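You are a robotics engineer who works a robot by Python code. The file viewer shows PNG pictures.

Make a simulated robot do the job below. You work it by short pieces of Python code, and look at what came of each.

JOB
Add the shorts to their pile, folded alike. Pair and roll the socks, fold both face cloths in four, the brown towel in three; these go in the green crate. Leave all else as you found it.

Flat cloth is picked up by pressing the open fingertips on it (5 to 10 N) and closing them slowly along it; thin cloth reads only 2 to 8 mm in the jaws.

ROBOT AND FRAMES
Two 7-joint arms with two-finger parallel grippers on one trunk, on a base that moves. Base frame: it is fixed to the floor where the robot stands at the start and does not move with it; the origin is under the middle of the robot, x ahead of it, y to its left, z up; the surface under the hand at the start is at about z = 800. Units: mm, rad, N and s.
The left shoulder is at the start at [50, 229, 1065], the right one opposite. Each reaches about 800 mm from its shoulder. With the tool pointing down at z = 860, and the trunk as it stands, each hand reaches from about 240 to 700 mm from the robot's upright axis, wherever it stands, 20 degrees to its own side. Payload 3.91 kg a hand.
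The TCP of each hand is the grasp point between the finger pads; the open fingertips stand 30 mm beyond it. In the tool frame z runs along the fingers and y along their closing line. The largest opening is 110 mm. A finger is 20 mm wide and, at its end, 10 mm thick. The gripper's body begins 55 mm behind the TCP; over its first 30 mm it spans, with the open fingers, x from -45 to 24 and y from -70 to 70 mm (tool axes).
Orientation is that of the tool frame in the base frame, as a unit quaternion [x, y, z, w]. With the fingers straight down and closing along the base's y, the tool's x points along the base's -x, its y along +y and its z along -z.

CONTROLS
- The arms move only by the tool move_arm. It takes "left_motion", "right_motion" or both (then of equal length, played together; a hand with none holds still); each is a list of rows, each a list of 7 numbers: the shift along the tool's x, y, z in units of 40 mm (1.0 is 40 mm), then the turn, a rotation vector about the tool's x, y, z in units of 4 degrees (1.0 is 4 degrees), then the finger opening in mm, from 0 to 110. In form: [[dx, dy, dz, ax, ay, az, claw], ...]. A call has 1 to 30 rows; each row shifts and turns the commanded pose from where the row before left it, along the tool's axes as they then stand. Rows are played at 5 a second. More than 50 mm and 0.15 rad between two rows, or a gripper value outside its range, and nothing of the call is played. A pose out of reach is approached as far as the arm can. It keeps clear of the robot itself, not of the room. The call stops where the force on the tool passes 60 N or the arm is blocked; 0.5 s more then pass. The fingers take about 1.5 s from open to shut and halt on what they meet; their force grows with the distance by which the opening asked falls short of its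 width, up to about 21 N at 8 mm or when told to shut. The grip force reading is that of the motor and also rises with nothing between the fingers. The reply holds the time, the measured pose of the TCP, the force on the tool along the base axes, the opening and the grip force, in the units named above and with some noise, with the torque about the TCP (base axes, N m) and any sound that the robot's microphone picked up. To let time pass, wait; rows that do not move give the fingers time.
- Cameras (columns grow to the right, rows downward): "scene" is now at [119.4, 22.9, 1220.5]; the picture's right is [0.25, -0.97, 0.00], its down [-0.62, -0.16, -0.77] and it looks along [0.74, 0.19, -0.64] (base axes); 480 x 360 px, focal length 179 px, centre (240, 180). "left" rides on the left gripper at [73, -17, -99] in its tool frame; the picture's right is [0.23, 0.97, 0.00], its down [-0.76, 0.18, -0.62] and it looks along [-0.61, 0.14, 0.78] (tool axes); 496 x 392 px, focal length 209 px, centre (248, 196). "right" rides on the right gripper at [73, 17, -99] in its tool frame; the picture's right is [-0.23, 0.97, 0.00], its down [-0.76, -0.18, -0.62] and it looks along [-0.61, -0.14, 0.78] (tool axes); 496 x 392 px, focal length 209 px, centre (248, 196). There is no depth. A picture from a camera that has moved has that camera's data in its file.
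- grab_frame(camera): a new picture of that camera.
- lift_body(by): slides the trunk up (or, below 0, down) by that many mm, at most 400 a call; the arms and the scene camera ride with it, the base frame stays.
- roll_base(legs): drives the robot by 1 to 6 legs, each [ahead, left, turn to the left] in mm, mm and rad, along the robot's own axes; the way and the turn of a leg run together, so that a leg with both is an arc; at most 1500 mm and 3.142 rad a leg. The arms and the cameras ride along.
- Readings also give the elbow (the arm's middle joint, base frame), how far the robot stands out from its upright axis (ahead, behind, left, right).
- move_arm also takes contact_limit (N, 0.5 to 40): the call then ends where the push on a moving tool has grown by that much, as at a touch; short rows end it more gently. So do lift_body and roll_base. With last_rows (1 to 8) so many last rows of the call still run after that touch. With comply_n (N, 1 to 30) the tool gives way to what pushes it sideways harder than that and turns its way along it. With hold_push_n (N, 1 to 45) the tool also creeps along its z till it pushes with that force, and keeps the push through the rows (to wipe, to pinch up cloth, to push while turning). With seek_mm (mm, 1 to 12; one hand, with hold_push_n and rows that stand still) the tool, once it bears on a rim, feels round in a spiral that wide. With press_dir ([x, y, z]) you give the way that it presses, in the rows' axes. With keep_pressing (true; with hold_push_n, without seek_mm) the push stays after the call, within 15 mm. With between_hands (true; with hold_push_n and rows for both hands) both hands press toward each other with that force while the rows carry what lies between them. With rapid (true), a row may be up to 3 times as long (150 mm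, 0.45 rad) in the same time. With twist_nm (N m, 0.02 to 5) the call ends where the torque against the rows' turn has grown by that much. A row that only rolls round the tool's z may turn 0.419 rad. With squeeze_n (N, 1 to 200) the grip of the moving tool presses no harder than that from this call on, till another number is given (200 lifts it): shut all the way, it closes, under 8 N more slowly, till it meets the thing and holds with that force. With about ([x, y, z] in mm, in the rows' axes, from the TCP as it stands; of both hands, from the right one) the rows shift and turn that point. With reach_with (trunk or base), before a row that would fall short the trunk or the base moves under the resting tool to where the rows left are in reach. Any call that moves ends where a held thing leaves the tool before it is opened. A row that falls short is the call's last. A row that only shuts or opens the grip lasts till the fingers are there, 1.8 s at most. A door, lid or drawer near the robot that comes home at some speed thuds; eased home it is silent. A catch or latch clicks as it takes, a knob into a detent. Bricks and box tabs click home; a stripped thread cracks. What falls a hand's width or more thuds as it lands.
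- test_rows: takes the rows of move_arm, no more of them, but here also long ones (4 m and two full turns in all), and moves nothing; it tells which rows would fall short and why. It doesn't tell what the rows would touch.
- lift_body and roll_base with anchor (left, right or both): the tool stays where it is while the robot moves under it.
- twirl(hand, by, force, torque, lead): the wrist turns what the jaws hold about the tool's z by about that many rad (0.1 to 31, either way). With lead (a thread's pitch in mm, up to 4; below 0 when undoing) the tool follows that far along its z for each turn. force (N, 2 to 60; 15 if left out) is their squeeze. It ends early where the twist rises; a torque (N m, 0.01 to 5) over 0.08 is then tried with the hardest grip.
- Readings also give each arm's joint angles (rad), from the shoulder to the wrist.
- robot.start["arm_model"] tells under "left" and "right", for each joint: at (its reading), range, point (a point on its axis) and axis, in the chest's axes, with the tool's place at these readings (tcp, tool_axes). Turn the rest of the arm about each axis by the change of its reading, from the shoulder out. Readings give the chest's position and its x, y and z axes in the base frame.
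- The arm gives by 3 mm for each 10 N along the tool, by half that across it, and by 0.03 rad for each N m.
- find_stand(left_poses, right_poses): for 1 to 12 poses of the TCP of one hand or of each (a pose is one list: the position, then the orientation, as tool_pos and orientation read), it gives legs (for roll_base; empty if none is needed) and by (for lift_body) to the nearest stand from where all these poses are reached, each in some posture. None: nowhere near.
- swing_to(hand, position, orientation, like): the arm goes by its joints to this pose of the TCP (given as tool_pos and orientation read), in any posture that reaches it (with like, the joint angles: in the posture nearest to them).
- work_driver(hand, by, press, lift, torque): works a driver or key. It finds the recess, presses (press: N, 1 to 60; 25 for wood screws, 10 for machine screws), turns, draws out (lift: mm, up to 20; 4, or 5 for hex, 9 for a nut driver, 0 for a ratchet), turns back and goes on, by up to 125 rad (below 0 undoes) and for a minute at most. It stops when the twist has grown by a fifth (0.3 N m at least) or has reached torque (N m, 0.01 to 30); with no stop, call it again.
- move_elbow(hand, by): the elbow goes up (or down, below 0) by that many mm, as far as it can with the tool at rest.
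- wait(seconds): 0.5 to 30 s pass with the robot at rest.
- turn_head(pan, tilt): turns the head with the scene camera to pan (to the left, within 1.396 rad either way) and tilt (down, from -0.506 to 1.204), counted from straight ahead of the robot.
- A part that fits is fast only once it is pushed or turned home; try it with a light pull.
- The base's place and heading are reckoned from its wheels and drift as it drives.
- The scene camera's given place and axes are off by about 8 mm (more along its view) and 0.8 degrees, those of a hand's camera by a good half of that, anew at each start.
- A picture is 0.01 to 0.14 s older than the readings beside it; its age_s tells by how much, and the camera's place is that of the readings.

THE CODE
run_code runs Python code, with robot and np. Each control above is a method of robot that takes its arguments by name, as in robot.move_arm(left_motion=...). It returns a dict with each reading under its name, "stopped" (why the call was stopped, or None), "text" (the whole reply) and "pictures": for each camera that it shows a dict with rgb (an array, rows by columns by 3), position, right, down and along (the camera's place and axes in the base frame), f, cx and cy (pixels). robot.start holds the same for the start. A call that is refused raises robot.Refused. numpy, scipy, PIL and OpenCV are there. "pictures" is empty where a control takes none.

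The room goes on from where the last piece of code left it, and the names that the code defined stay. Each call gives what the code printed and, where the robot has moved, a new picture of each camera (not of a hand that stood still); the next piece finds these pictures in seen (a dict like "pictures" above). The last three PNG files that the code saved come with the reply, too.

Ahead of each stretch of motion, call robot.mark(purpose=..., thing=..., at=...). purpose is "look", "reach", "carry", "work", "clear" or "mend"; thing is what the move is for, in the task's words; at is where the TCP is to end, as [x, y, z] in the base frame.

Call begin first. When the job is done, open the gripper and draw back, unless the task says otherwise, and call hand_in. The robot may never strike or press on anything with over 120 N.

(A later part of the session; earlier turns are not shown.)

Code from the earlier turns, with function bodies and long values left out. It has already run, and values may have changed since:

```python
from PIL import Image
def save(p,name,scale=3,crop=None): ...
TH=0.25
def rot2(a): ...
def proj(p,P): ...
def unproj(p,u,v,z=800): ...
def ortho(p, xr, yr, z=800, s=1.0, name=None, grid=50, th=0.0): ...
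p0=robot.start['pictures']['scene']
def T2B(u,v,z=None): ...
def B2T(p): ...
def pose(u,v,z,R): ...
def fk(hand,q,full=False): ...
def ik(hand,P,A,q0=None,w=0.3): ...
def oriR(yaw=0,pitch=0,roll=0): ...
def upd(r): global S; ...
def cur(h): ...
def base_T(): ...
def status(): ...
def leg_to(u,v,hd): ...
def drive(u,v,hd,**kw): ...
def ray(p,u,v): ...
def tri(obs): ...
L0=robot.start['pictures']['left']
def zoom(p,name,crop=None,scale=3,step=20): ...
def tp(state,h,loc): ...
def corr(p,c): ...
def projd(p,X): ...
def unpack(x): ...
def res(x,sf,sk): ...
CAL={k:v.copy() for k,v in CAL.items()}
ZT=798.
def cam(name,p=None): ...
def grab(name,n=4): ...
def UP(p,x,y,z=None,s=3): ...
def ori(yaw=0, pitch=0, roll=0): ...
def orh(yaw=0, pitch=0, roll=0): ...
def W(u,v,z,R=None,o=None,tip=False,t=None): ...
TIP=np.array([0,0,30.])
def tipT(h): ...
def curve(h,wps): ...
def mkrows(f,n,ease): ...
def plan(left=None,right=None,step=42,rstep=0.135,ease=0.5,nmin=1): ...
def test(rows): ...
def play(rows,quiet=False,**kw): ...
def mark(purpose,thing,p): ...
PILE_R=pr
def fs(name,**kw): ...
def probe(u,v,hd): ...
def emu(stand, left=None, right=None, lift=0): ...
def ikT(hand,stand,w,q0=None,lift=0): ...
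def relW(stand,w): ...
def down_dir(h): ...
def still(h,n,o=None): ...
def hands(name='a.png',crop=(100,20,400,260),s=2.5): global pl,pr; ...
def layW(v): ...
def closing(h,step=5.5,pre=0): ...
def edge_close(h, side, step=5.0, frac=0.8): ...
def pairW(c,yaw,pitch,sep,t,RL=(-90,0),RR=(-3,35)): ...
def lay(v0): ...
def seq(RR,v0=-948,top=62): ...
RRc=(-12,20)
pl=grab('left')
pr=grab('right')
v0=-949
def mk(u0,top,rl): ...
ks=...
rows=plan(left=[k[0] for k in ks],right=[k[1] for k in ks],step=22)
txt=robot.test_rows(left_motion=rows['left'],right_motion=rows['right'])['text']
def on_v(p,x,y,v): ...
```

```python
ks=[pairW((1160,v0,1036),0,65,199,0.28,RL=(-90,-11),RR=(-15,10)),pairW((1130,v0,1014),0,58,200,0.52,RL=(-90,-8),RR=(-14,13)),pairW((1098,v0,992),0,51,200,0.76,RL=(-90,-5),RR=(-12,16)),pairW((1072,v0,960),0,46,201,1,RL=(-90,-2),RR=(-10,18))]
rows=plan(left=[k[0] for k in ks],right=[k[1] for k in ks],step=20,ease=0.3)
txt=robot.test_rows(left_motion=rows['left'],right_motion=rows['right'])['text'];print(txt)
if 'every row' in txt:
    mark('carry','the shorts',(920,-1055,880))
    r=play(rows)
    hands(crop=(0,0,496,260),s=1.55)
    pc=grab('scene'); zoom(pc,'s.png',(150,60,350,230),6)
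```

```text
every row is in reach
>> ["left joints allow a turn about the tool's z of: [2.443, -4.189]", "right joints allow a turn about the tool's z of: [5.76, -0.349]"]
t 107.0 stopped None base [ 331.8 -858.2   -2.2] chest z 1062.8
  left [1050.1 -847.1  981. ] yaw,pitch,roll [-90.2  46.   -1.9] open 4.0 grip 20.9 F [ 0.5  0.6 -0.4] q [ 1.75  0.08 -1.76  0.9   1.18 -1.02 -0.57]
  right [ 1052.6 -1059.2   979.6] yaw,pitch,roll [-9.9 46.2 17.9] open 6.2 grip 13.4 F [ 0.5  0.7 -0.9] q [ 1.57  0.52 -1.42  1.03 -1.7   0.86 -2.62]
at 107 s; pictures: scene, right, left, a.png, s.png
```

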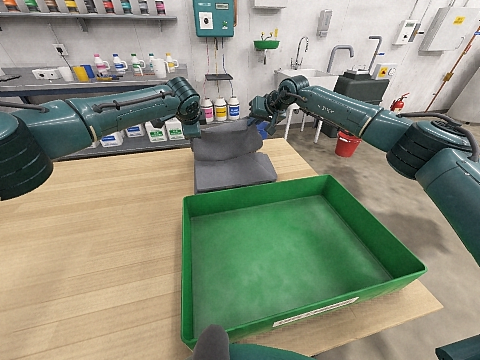

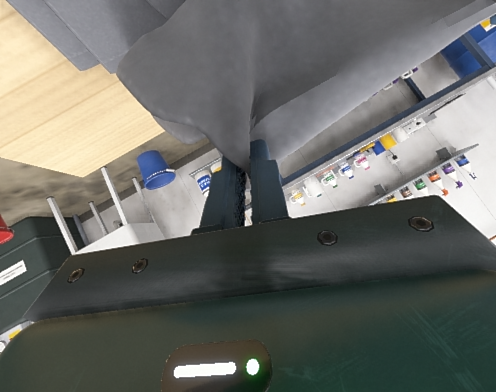

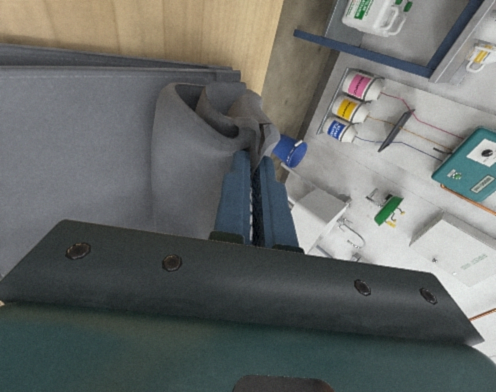

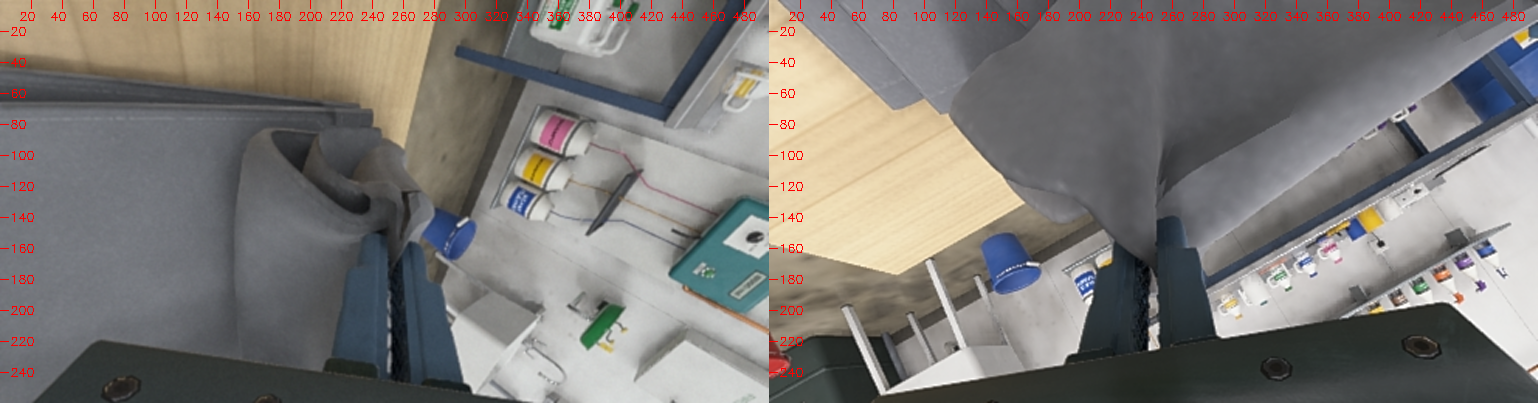

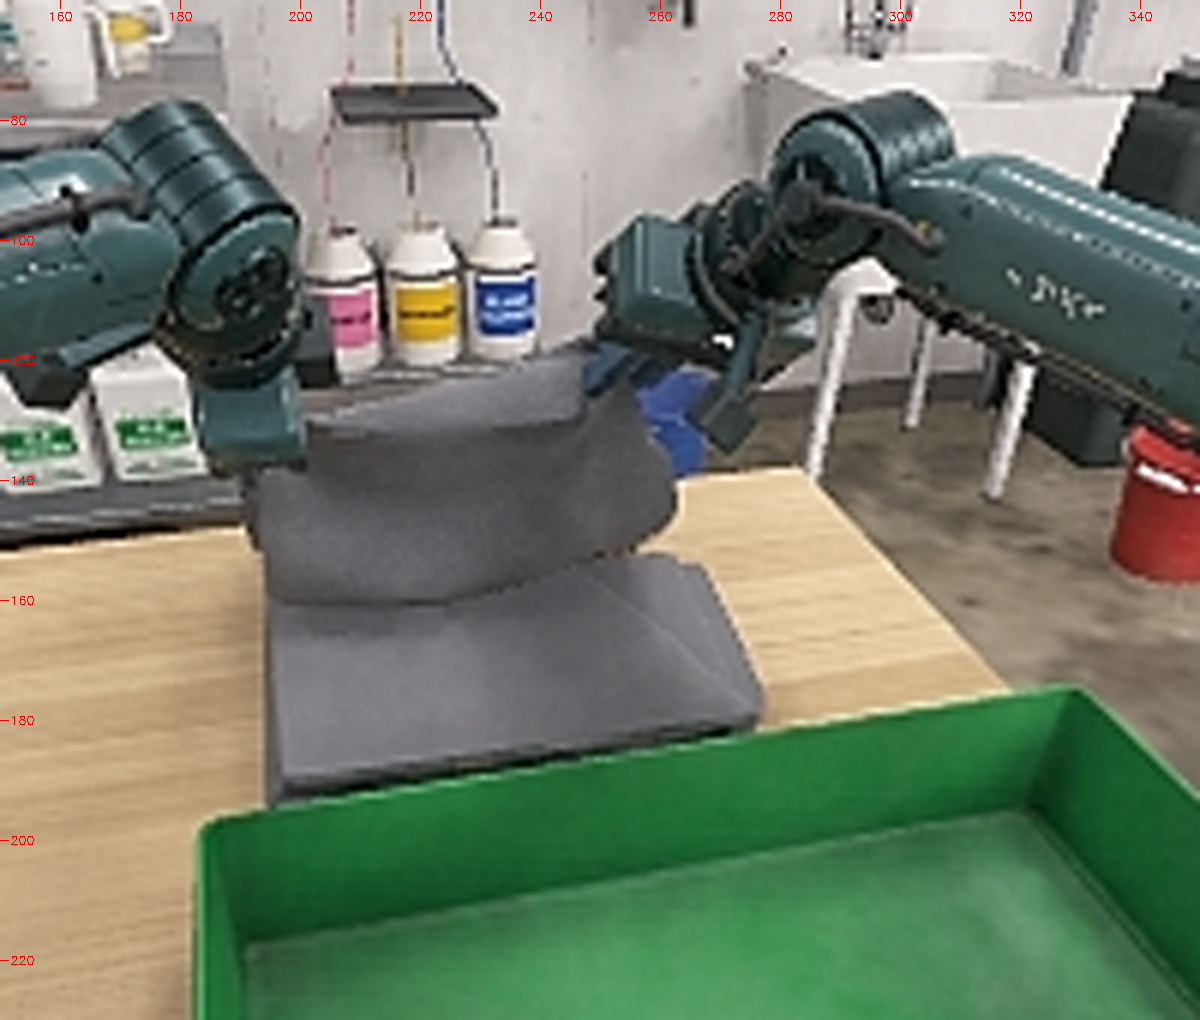

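```python
ks=[pairW((1025,v0,925),0,39,201,0.36,RL=(-90,0),RR=(-8,20)),pairW((970,v0,884),0,31,202,0.72,RL=(-90,0),RR=(-6,22)),pairW((930,v0,853),0,25,203,1,RL=(-90,0),RR=(-5,24))]
rows=plan(left=[k[0] for k in ks],right=[k[1] for k in ks],step=20,ease=0.4)
txt=robot.test_rows(left_motion=rows['left'],right_motion=rows['right'])['text'];print(txt)
if 'every row' in txt:
    r=play(rows)
    hands(crop=(0,0,496,260),s=1.55)
    pc=grab('scene'); zoom(pc,'s.png',(150,60,350,230),6)
```

```text
every row is in reach
>> ["left joints allow a turn about the tool's z of: [2.618, -4.189]", "right joints allow a turn about the tool's z of: [5.411, -0.349]"]
t 109.8 stopped None base [ 331.8 -858.2   -2.2] chest z 1062.8
  left [ 917.3 -846.8  880.5] yaw,pitch,roll [-90.2  24.8  -0.2] open 4.0 grip 20.8 F [1.4 0.2 0.3] q [ 1.7   0.24 -1.8   1.37  1.32 -1.24 -0.33]
  right [  917.6 -1062.8   879.2] yaw,pitch,roll [-5.1 25.2 24.1] open 6.2 grip 13.4 F [1.6 1.4 0. ] q [ 1.43  0.81 -1.44  1.5  -1.56  1.   -2.53]
at 110 s; pictures: scene, right, left, a.png, s.png
```

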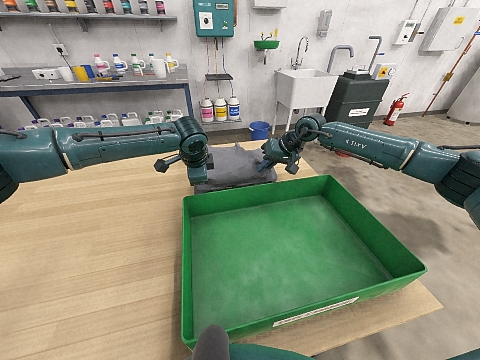

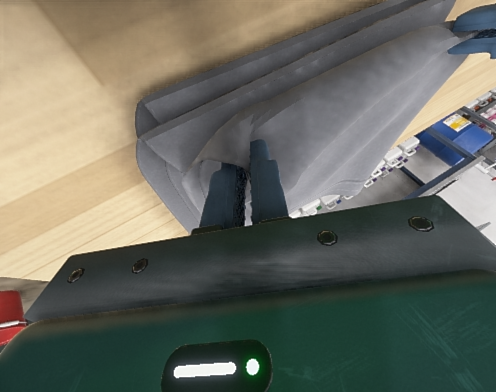

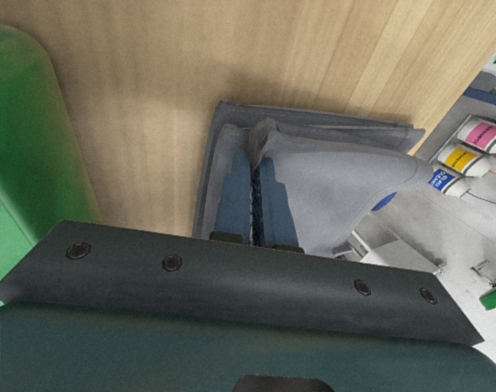

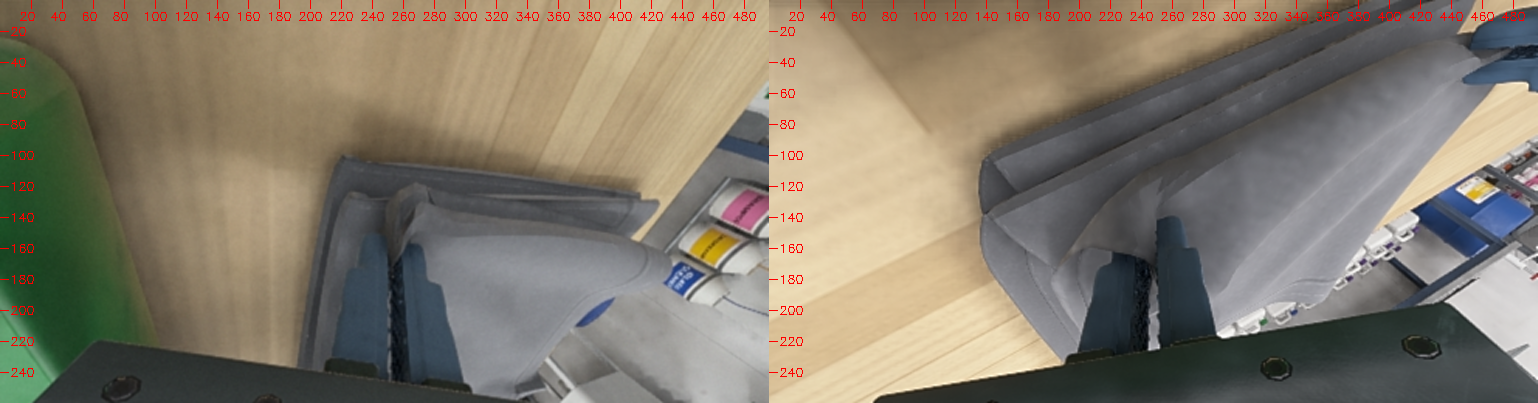

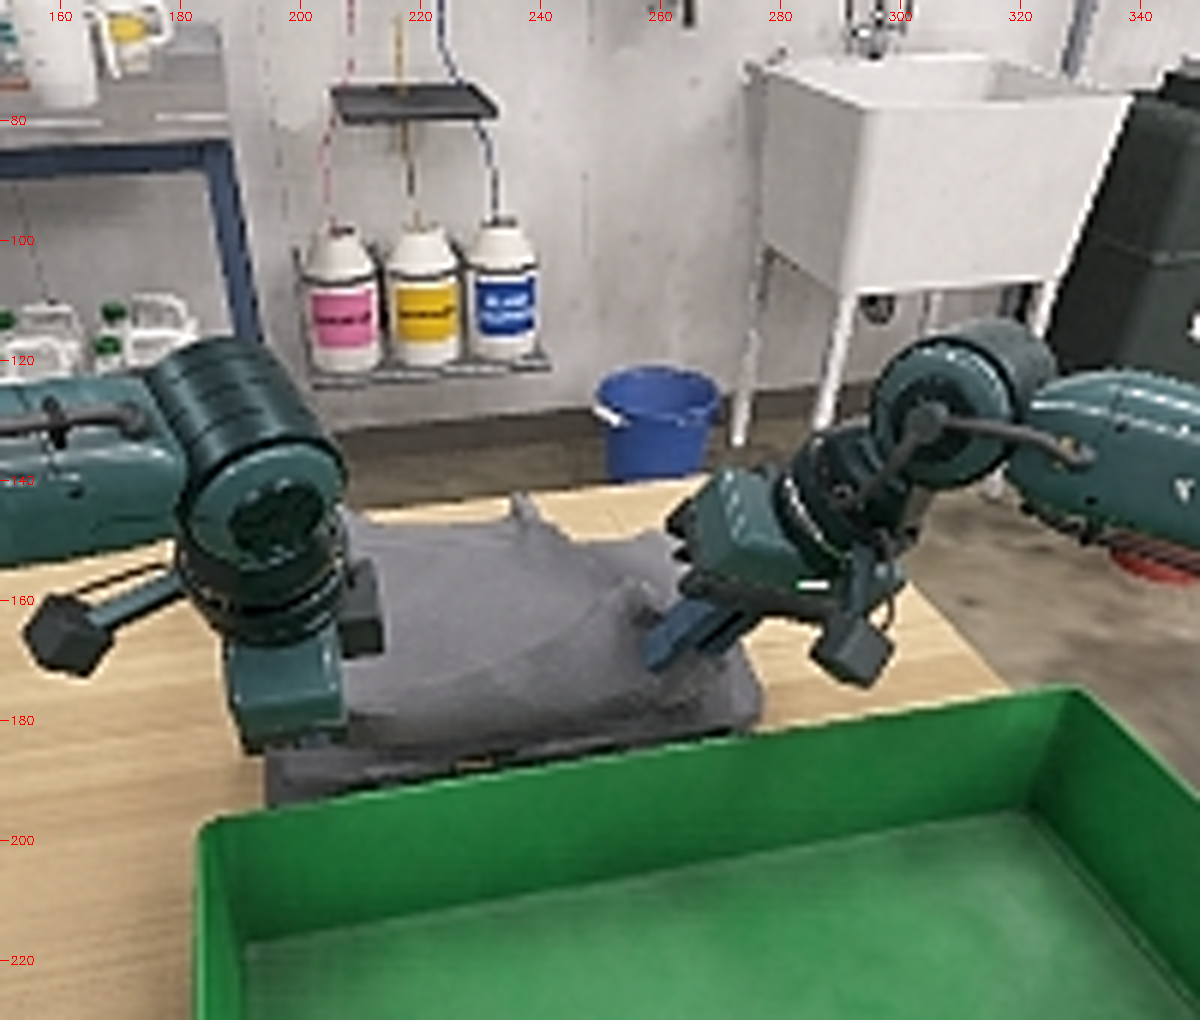

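```python
def back(h,d,dz=0):
    p,R=cur(h); return B2T(p+R.apply(TIP)-R.apply([0,0,d]))+[0,0,dz]
mark('clear','the shorts',(880,-1010,1040))
r=play({'left':still('left',1,18.)+still('left',1,34.),'right':still('right',1,18.)+still('right',1,34.)},quiet=True)
rows=plan(left=[W(*back('left',45),tip=True,t=0.3),W(860,-790,1000,ori(-45,20),o=50,tip=True,t=1)],right=[W(*back('right',45),tip=True,t=0.3),W(930,-1010,1020,ori(-5,20,5),o=60,tip=True,t=1)],step=30)
test(rows)
r=play(rows)
hands(crop=(0,0,496,260),s=1.55)
pc=grab('scene'); zoom(pc,'s.png',(150,80,350,230),6)
a=ortho(pl,(850,1250),(-1170,-770),z=840,s=1.8,th=TH)
b=ortho(pr,(850,1250),(-1170,-770),z=840,s=1.8,th=TH)
Image.fromarray(np.hstack([a,b])).save('o1.png')
```

```text
>> ["left joints allow a turn about the tool's z of: [2.618, -4.189]", "right joints allow a turn about the tool's z of: [5.411, -0.349]"]
11 rows: every row is in reach
>> ["left joints allow a turn about the tool's z of: [3.316, -2.618]", "right joints allow a turn about the tool's z of: [5.236, -0.698]"]
t 118.4 stopped None base [ 331.8 -858.2   -2.2] chest z 1063.3
  left [ 848.9 -791.1 1028.3] yaw,pitch,roll [-45.1  20.2   0. ] open 49.1 grip 0.0 F [ 0.9  0.4 -0.5] q [ 1.94  0.46 -1.61  1.62  1.58 -1.55  0.41]
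  right [  919.1 -1012.3  1048. ] yaw,pitch,roll [-4.7 19.8  4.8] open 58.3 grip 0.1 F [ 0.4 -0.1  0.1] q [ 1.85  0.48 -1.49  1.3  -1.58  1.54 -2.29]
at 118 s; pictures: scene, right, left, a.png, s.png, o1.png
```

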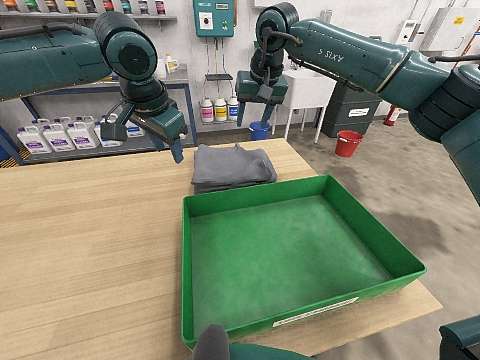

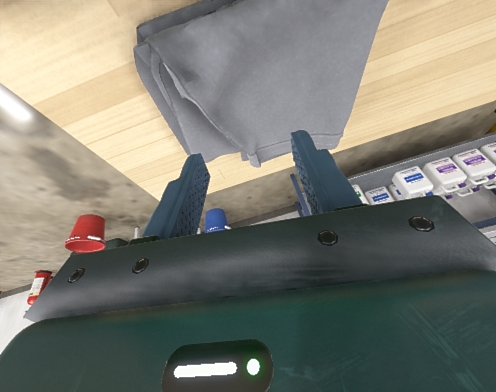

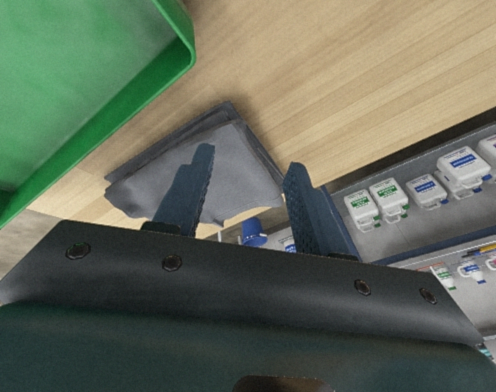

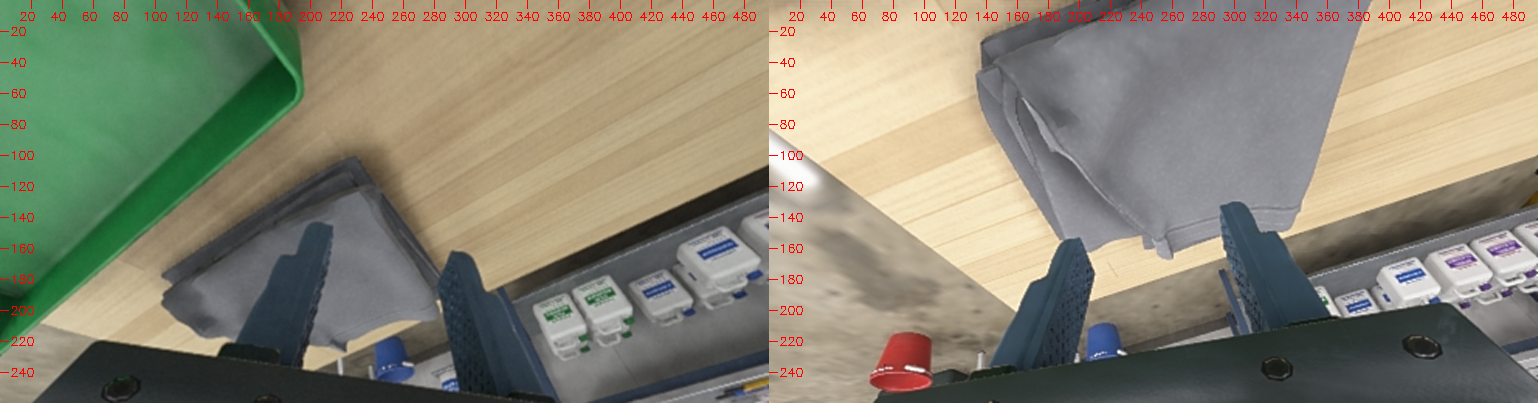

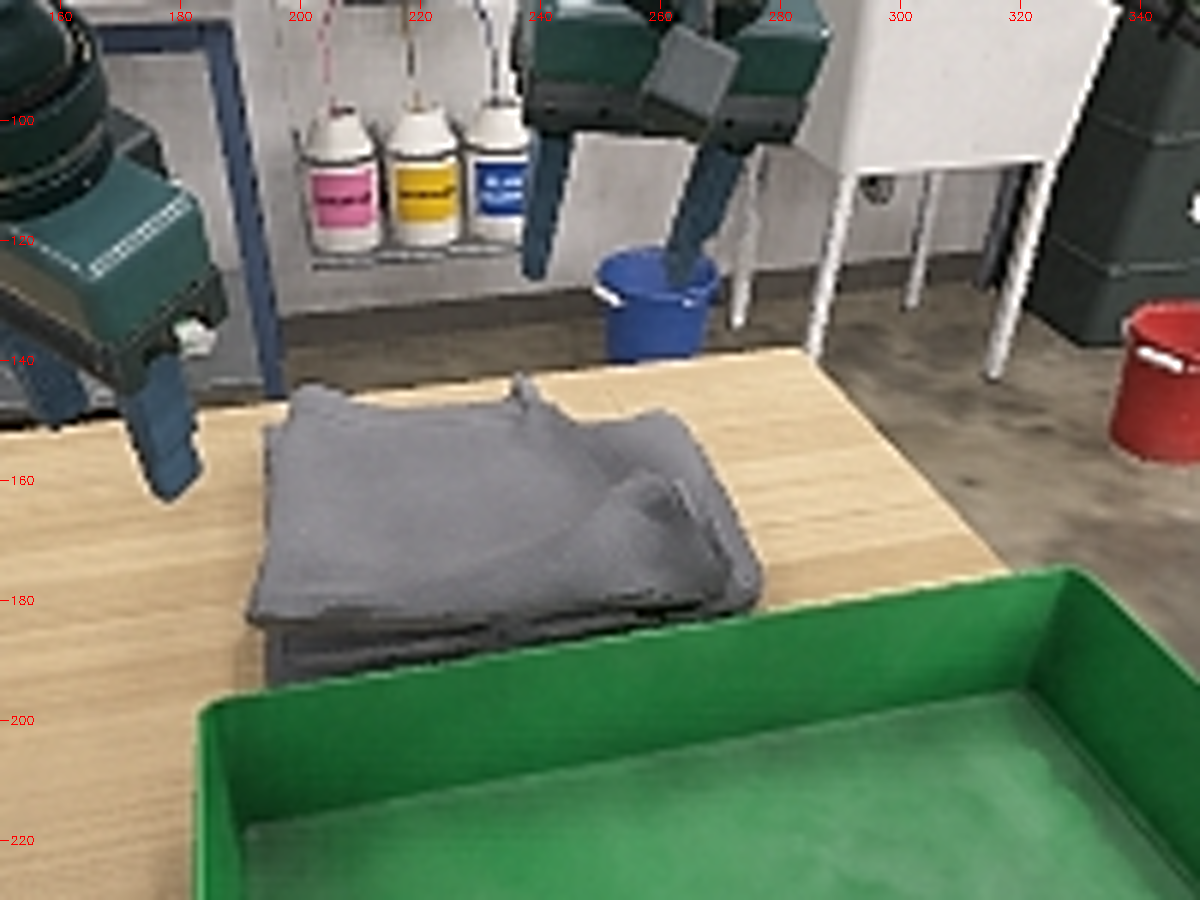

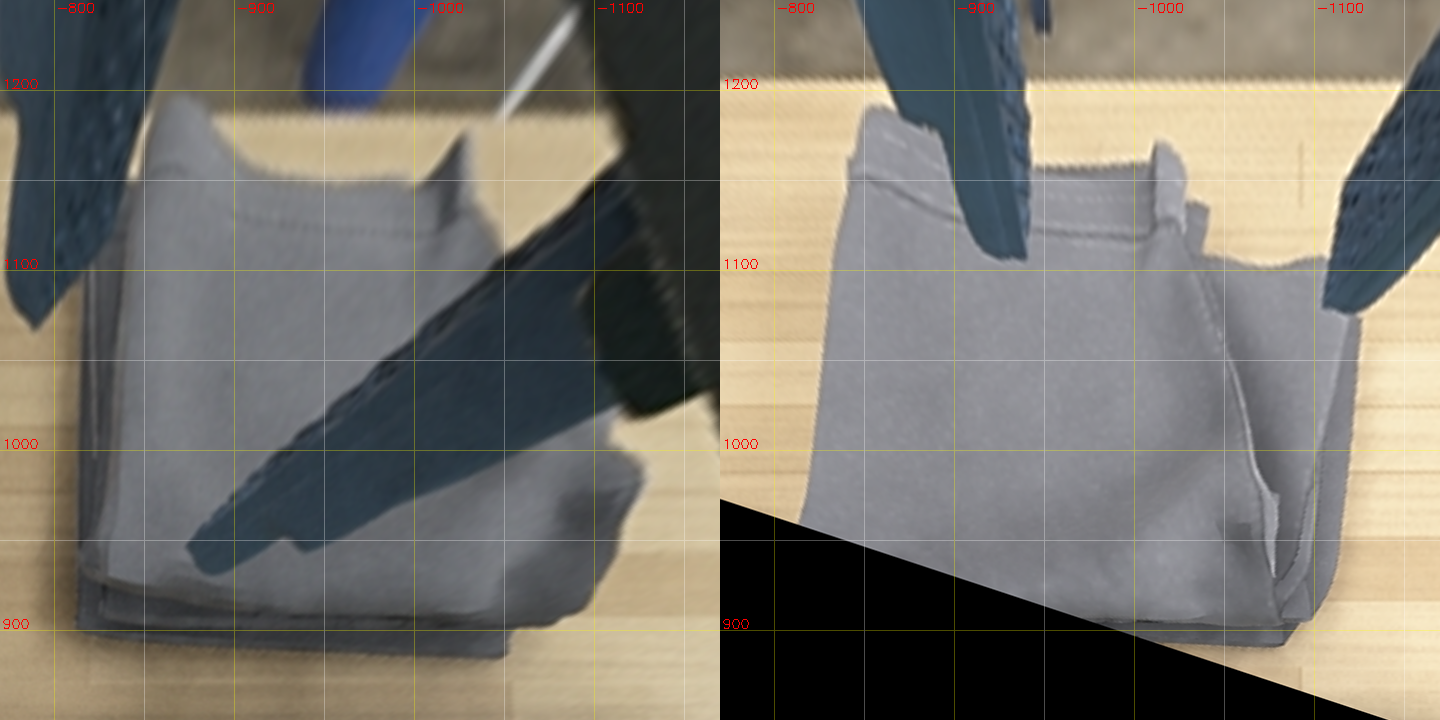

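```python
zoom(pr,'a.png',(110,0,400,200),5)
zoom(pl,'b.png',(90,80,310,240),6)
for n,o in dict(bulge=[(pr,183,95),(pl,106,190),(pc,257.5,158.5)],curl=[(pr,256,166),(pl,222,226),(pc,236.5,142.5)],wl=[(pr,339,148),(pc,199,145)],nl=[(pl,240,120),(pc,191.5,182)]).items():
    X,e=tri(o);print(n,B2T(X).round(),e)
```

```text
bulge [  915. -1043.   898.] [array([  3.2, -31.4]), array([12.6, 23.4]), array([2.8, 4.5])]
curl [ 1156. -1018.   848.] [array([1.1, 0.6]), array([-0. ,  0.5]), array([0.4, 0.6])]
wl [1173. -854.  852.] [array([-1.1, -1. ]), array([-0.4, -0.6])]
nl [ 931. -817.  846.] [array([-0.3,  1.3]), array([-0.4,  0.4])]
at 118 s; pictures: a.png, b.png
```

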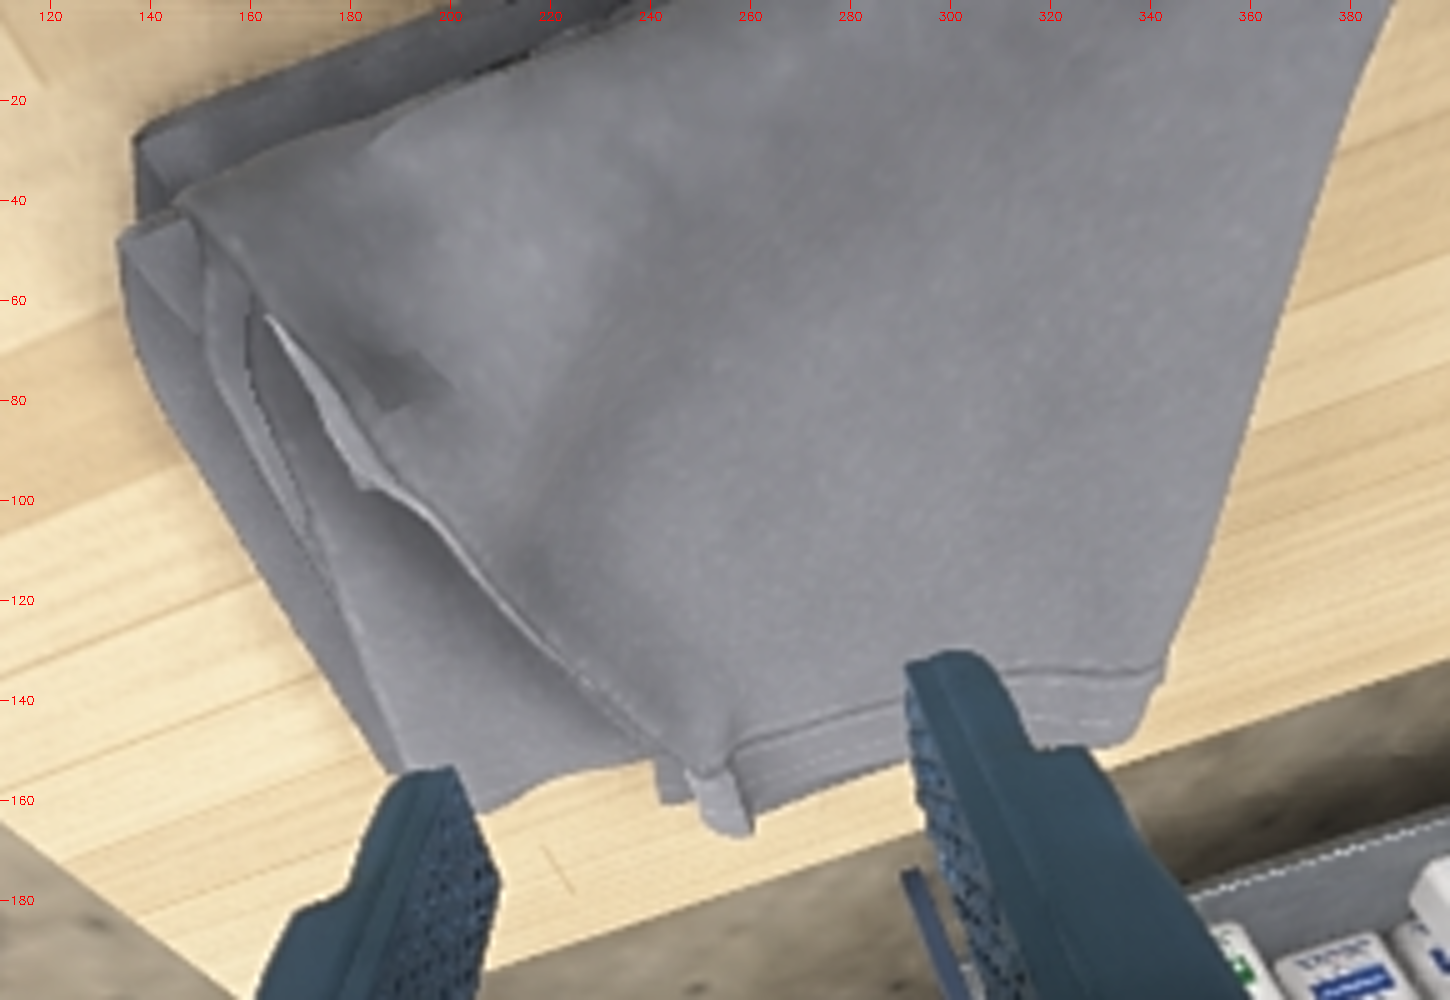

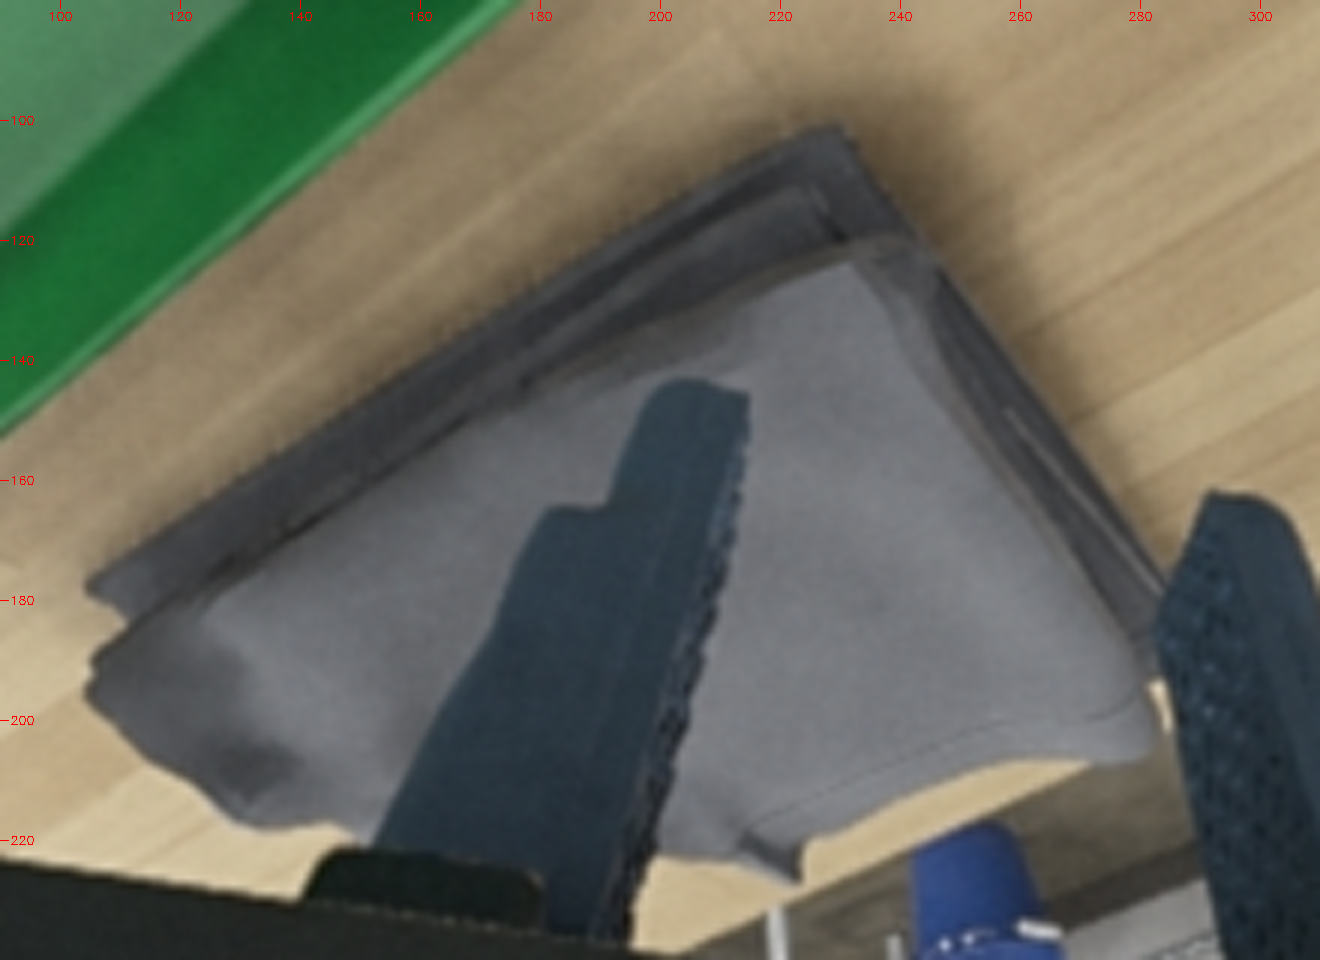

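```python
X,e=tri([(pr,183,95),(pl,130,218),(pc,257.5,158.5)]);print(B2T(X).round(),e)
mark('work','the shorts',(945,-1056,865))
rows=plan(right=[W(985,-1036,905,ori(0,10),o=20,tip=True),W(972,-1044,862,tip=True),W(958,-1052,846,ori(0,10),tip=True)],step=28)
test(rows)
r=play(rows,quiet=True)
r=play(plan(right=[W(950,-1056,826,tip=True)],step=5,ease=0),contact_limit=5)
print(tipT('right'))
r=play(plan(right=[W(*back('right',40),tip=True),W(900,-1020,1000,ori(0,15),o=44,tip=True)],step=40))
hands(crop=(0,0,496,260),s=1.55)
pc=grab('scene'); zoom(pc,'s.png',(150,80,350,230),6)
```

```text
[  942. -1052.   895.] [array([ 8.1, -3.5]), array([1.2, 2. ]), array([2.9, 0.4])]
9 rows: every row is in reach
>> ["right joints allow a turn about the tool's z of: [5.585, -0.349]"]
>> ["right joints allow a turn about the tool's z of: [5.585, -0.349]", "stopped in row 5 (right hand): the force on the tool changed by as much as was asked; the commanded pose now lies on the row's line, as far along as the tool got"]
t 122.0 stopped stopped in row 5 (right hand): the force on the tool changed by as much as was asked; the commanded pose now lies on the row's line, as far along as the tool got base [ 331.8 -858.2   -2.2] chest z 1063.3
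  left [ 848.9 -790.1 1028.3] yaw,pitch,roll [-45.2  20.1   0.1] open 49.1 grip 0.2 F [ 0.   0.5 -0.1] q [ 1.94  0.46 -1.61  1.62  1.58 -1.55  0.41]
  right [  948.7 -1053.6   868. ] yaw,pitch,roll [-0.  10.3  0.1] open 19.8 grip 0.0 F [1.2 0.4 2.4] q [ 1.57  0.44 -1.61  1.1  -1.66  1.39 -2.51]
[  954.1029557  -1053.52634114   838.4841009 ]
>> ["right joints allow a turn about the tool's z of: [5.236, -0.698]"]
t 123.6 stopped None base [ 331.8 -858.2   -2.2] chest z 1063.3
  left [ 849.2 -790.3 1028.3] yaw,pitch,roll [-45.2  20.1   0.1] open 49.1 grip 0.1 F [ 0.1  0.7 -0.2] q [ 1.94  0.46 -1.61  1.62  1.58 -1.55  0.41]
  right [  893.  -1019.3  1027.1] yaw,pitch,roll [-0.2 15.2 -0.1] open 44.0 grip 0.1 F [ 0.1  0.2 -0.2] q [ 1.83  0.51 -1.5   1.38 -1.58  1.63 -2.3 ]
at 124 s; pictures: scene, right, a.png, s.png
```

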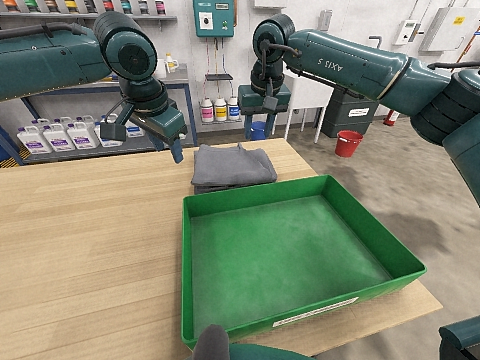

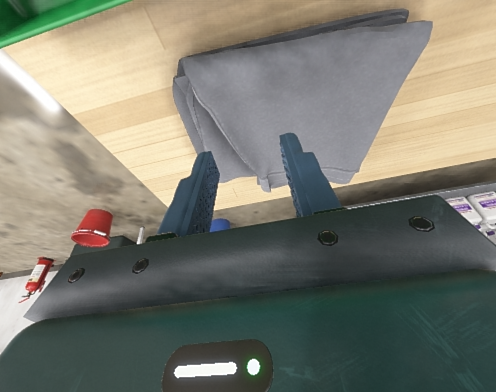

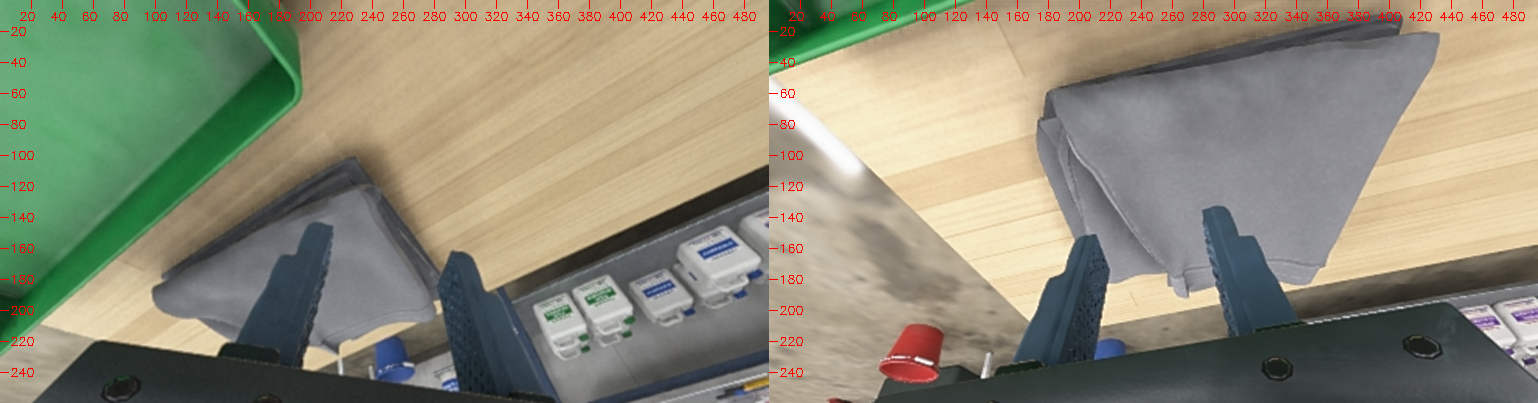

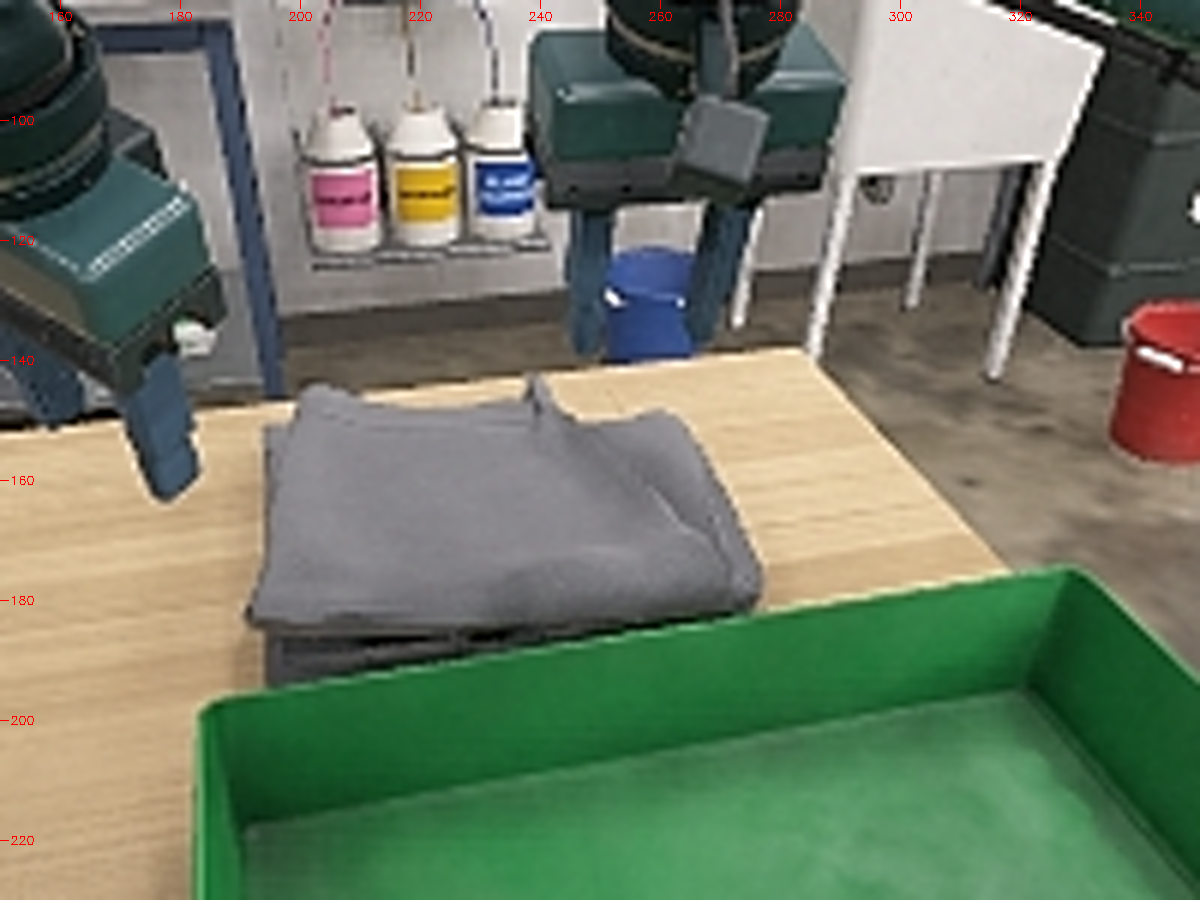

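```python
a=ortho(pr,(850,1250),(-1170,-770),z=840,s=1.8,th=TH)
b=ortho(PILE_R,(850,1250),(-1170,-770),z=824,s=1.8,th=TH)
Image.fromarray(np.hstack([a,b])).save('o1.png')
L0c=corr(L0,CAL['left']); P0c=corr(p0,CAL['scene'])
a=ortho(L0c,(450,950),(-130,370),z=ZT+2,s=1.6,th=TH)
b=ortho(P0c,(450,950),(-130,370),z=ZT+2,s=1.6,th=TH)
Image.fromarray(np.hstack([a,b])).save('o2.png')
```

```text
at 124 s; pictures: o1.png, o2.png
```

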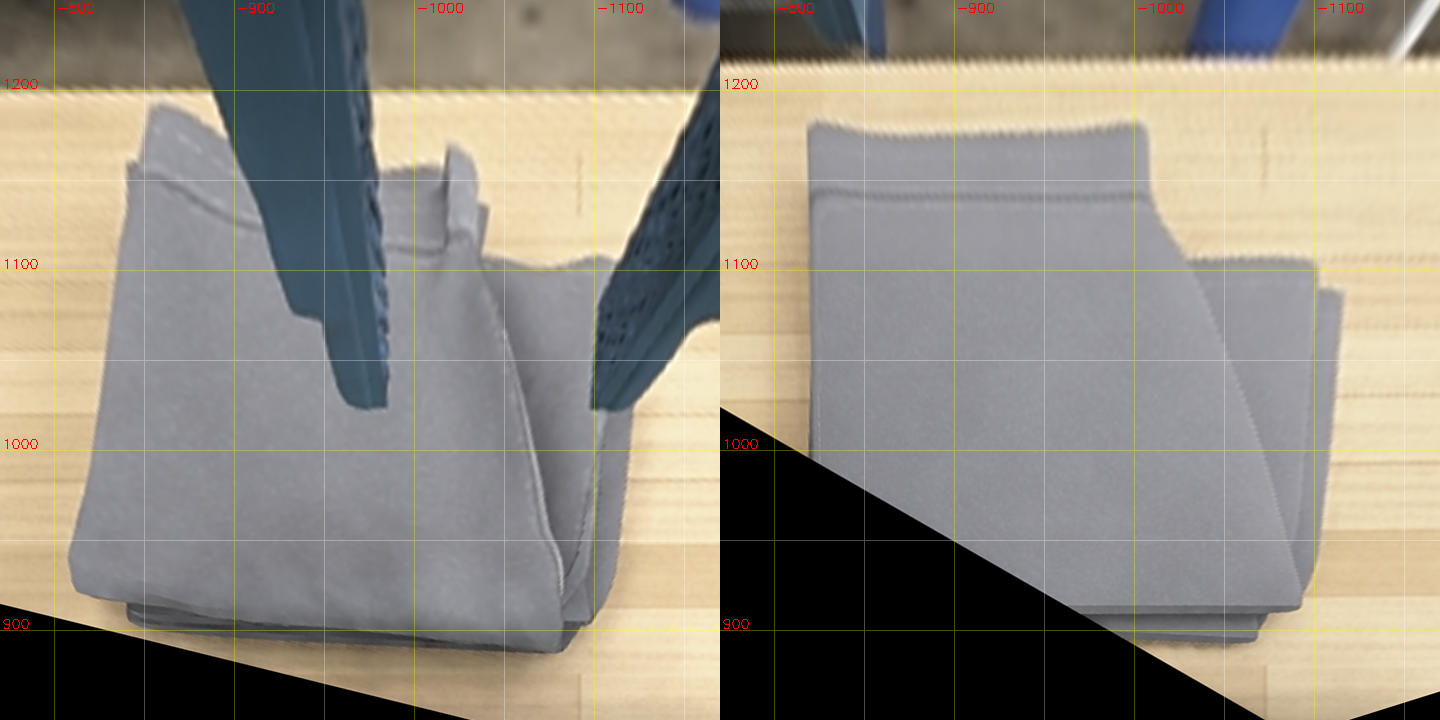

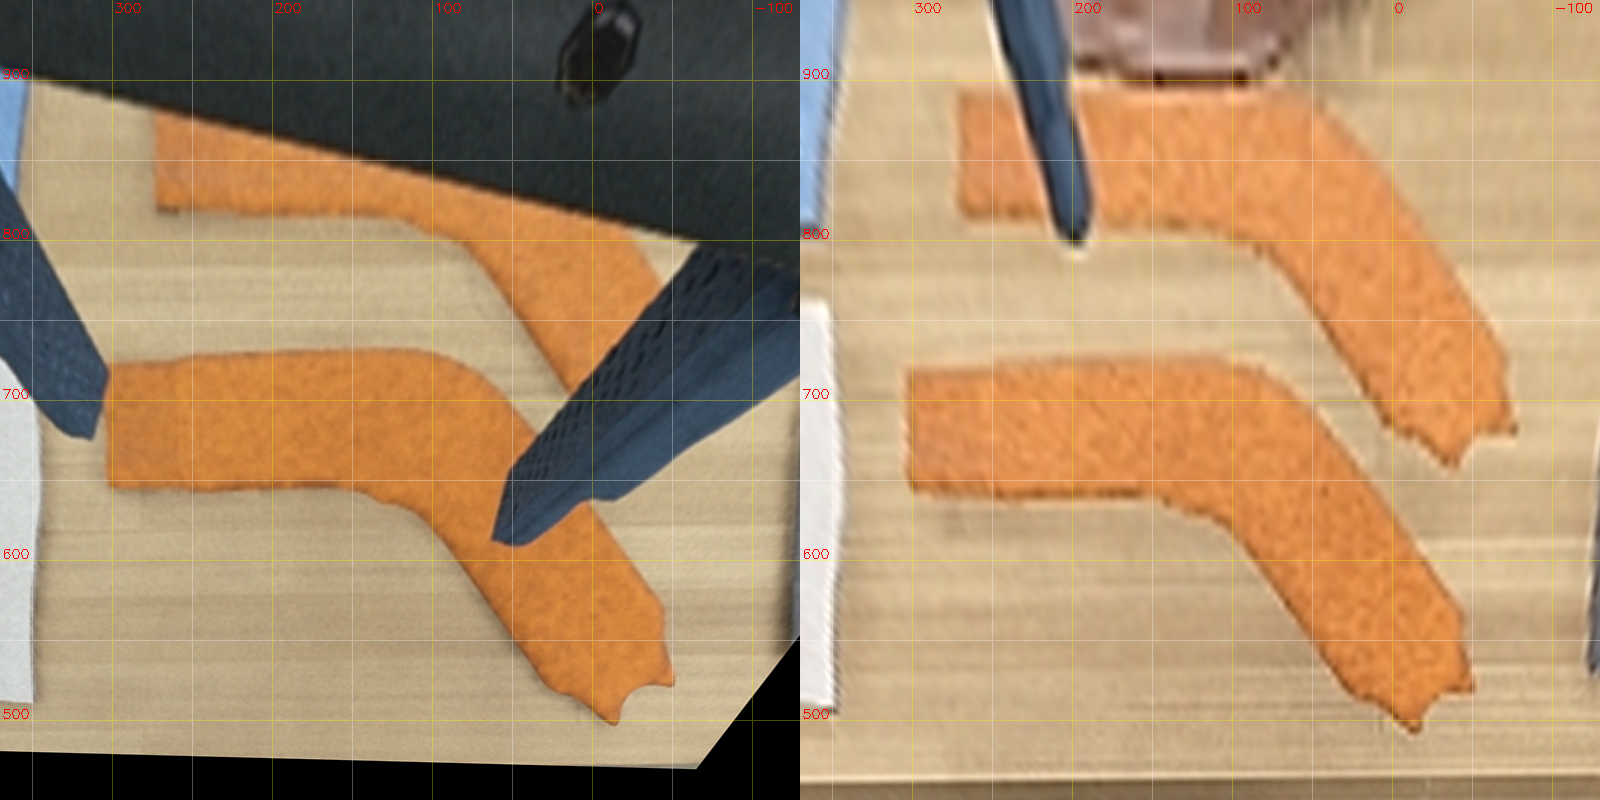

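```python
st3=(255,95,0)
print([probe(u,v,0) for u,v in ((255,95),)])
Lw=relW(st3,W(820,255,950,ori(0,8),o=44,tip=True)); Rw=relW(st3,W(650,-70,950,ori(-55,0),o=44,tip=True))
print(Lw['p'].round(),Rw['p'].round())
print(emu(st3,[W(855,258,800,ori(0,8),tip=True),W(685,287,805,ori(0,0),tip=True)],[W(685,-47,800,ori(-55),tip=True),W(522,-22,805,ori(-55),tip=True)]))
rows=plan(left=[Lw],right=[Rw],step=45); test(rows)
mark('reach','the socks',(820,255,980))
r=play(rows,quiet=True)
r=drive(*st3)
r=upd(robot.turn_head(pan=0.0,tilt=0.75))
pc=grab('scene');pl=grab('left');pr=grab('right')
save(pc,'s.png',3)
a=ortho(pl,(450,1000),(-130,370),z=ZT+2,s=1.5,th=TH)
b=ortho(pr,(450,1000),(-130,370),z=ZT+2,s=1.5,th=TH)
Image.fromarray(np.hstack([a,b])).save('o2.png')
ortho(pc,(400,1300),(-400,700),z=ZT+2,s=1.1,name='o1.png',th=TH)
```

```text
[(np.float64(291.0), np.float64(44.0), -2, 0.0)]
[ 902. -720.  950.] [  720. -1038.   950.]
every row is in reach
10 rows: every row is in reach
>> ["left joints allow a turn about the tool's z of: [3.84, -2.094]", "right joints allow a turn about the tool's z of: [4.014, -2.094]"]
t 134.8 stopped None base [2.531e+02 1.143e+02 2.000e-01] chest z 1063.0
  left [812.6 270.1 979.5] yaw,pitch,roll [0.2 8.2 0. ] open 42.9 grip 0.0 F [ 0.6  0.3 -0.2] q [ 1.83  0.52 -1.65  1.36  1.68 -1.57  0.83]
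  right [647.1 -56.2 980.7] yaw,pitch,roll [-54.8  -0.2  -0.3] open 44.0 grip 0.1 F [-0.   0.3  0.1] q [ 1.82  0.8  -1.51  1.99 -1.31  1.72 -0.97]
at 136 s; pictures: scene, right, left, s.png, o2.png, o1.png
```

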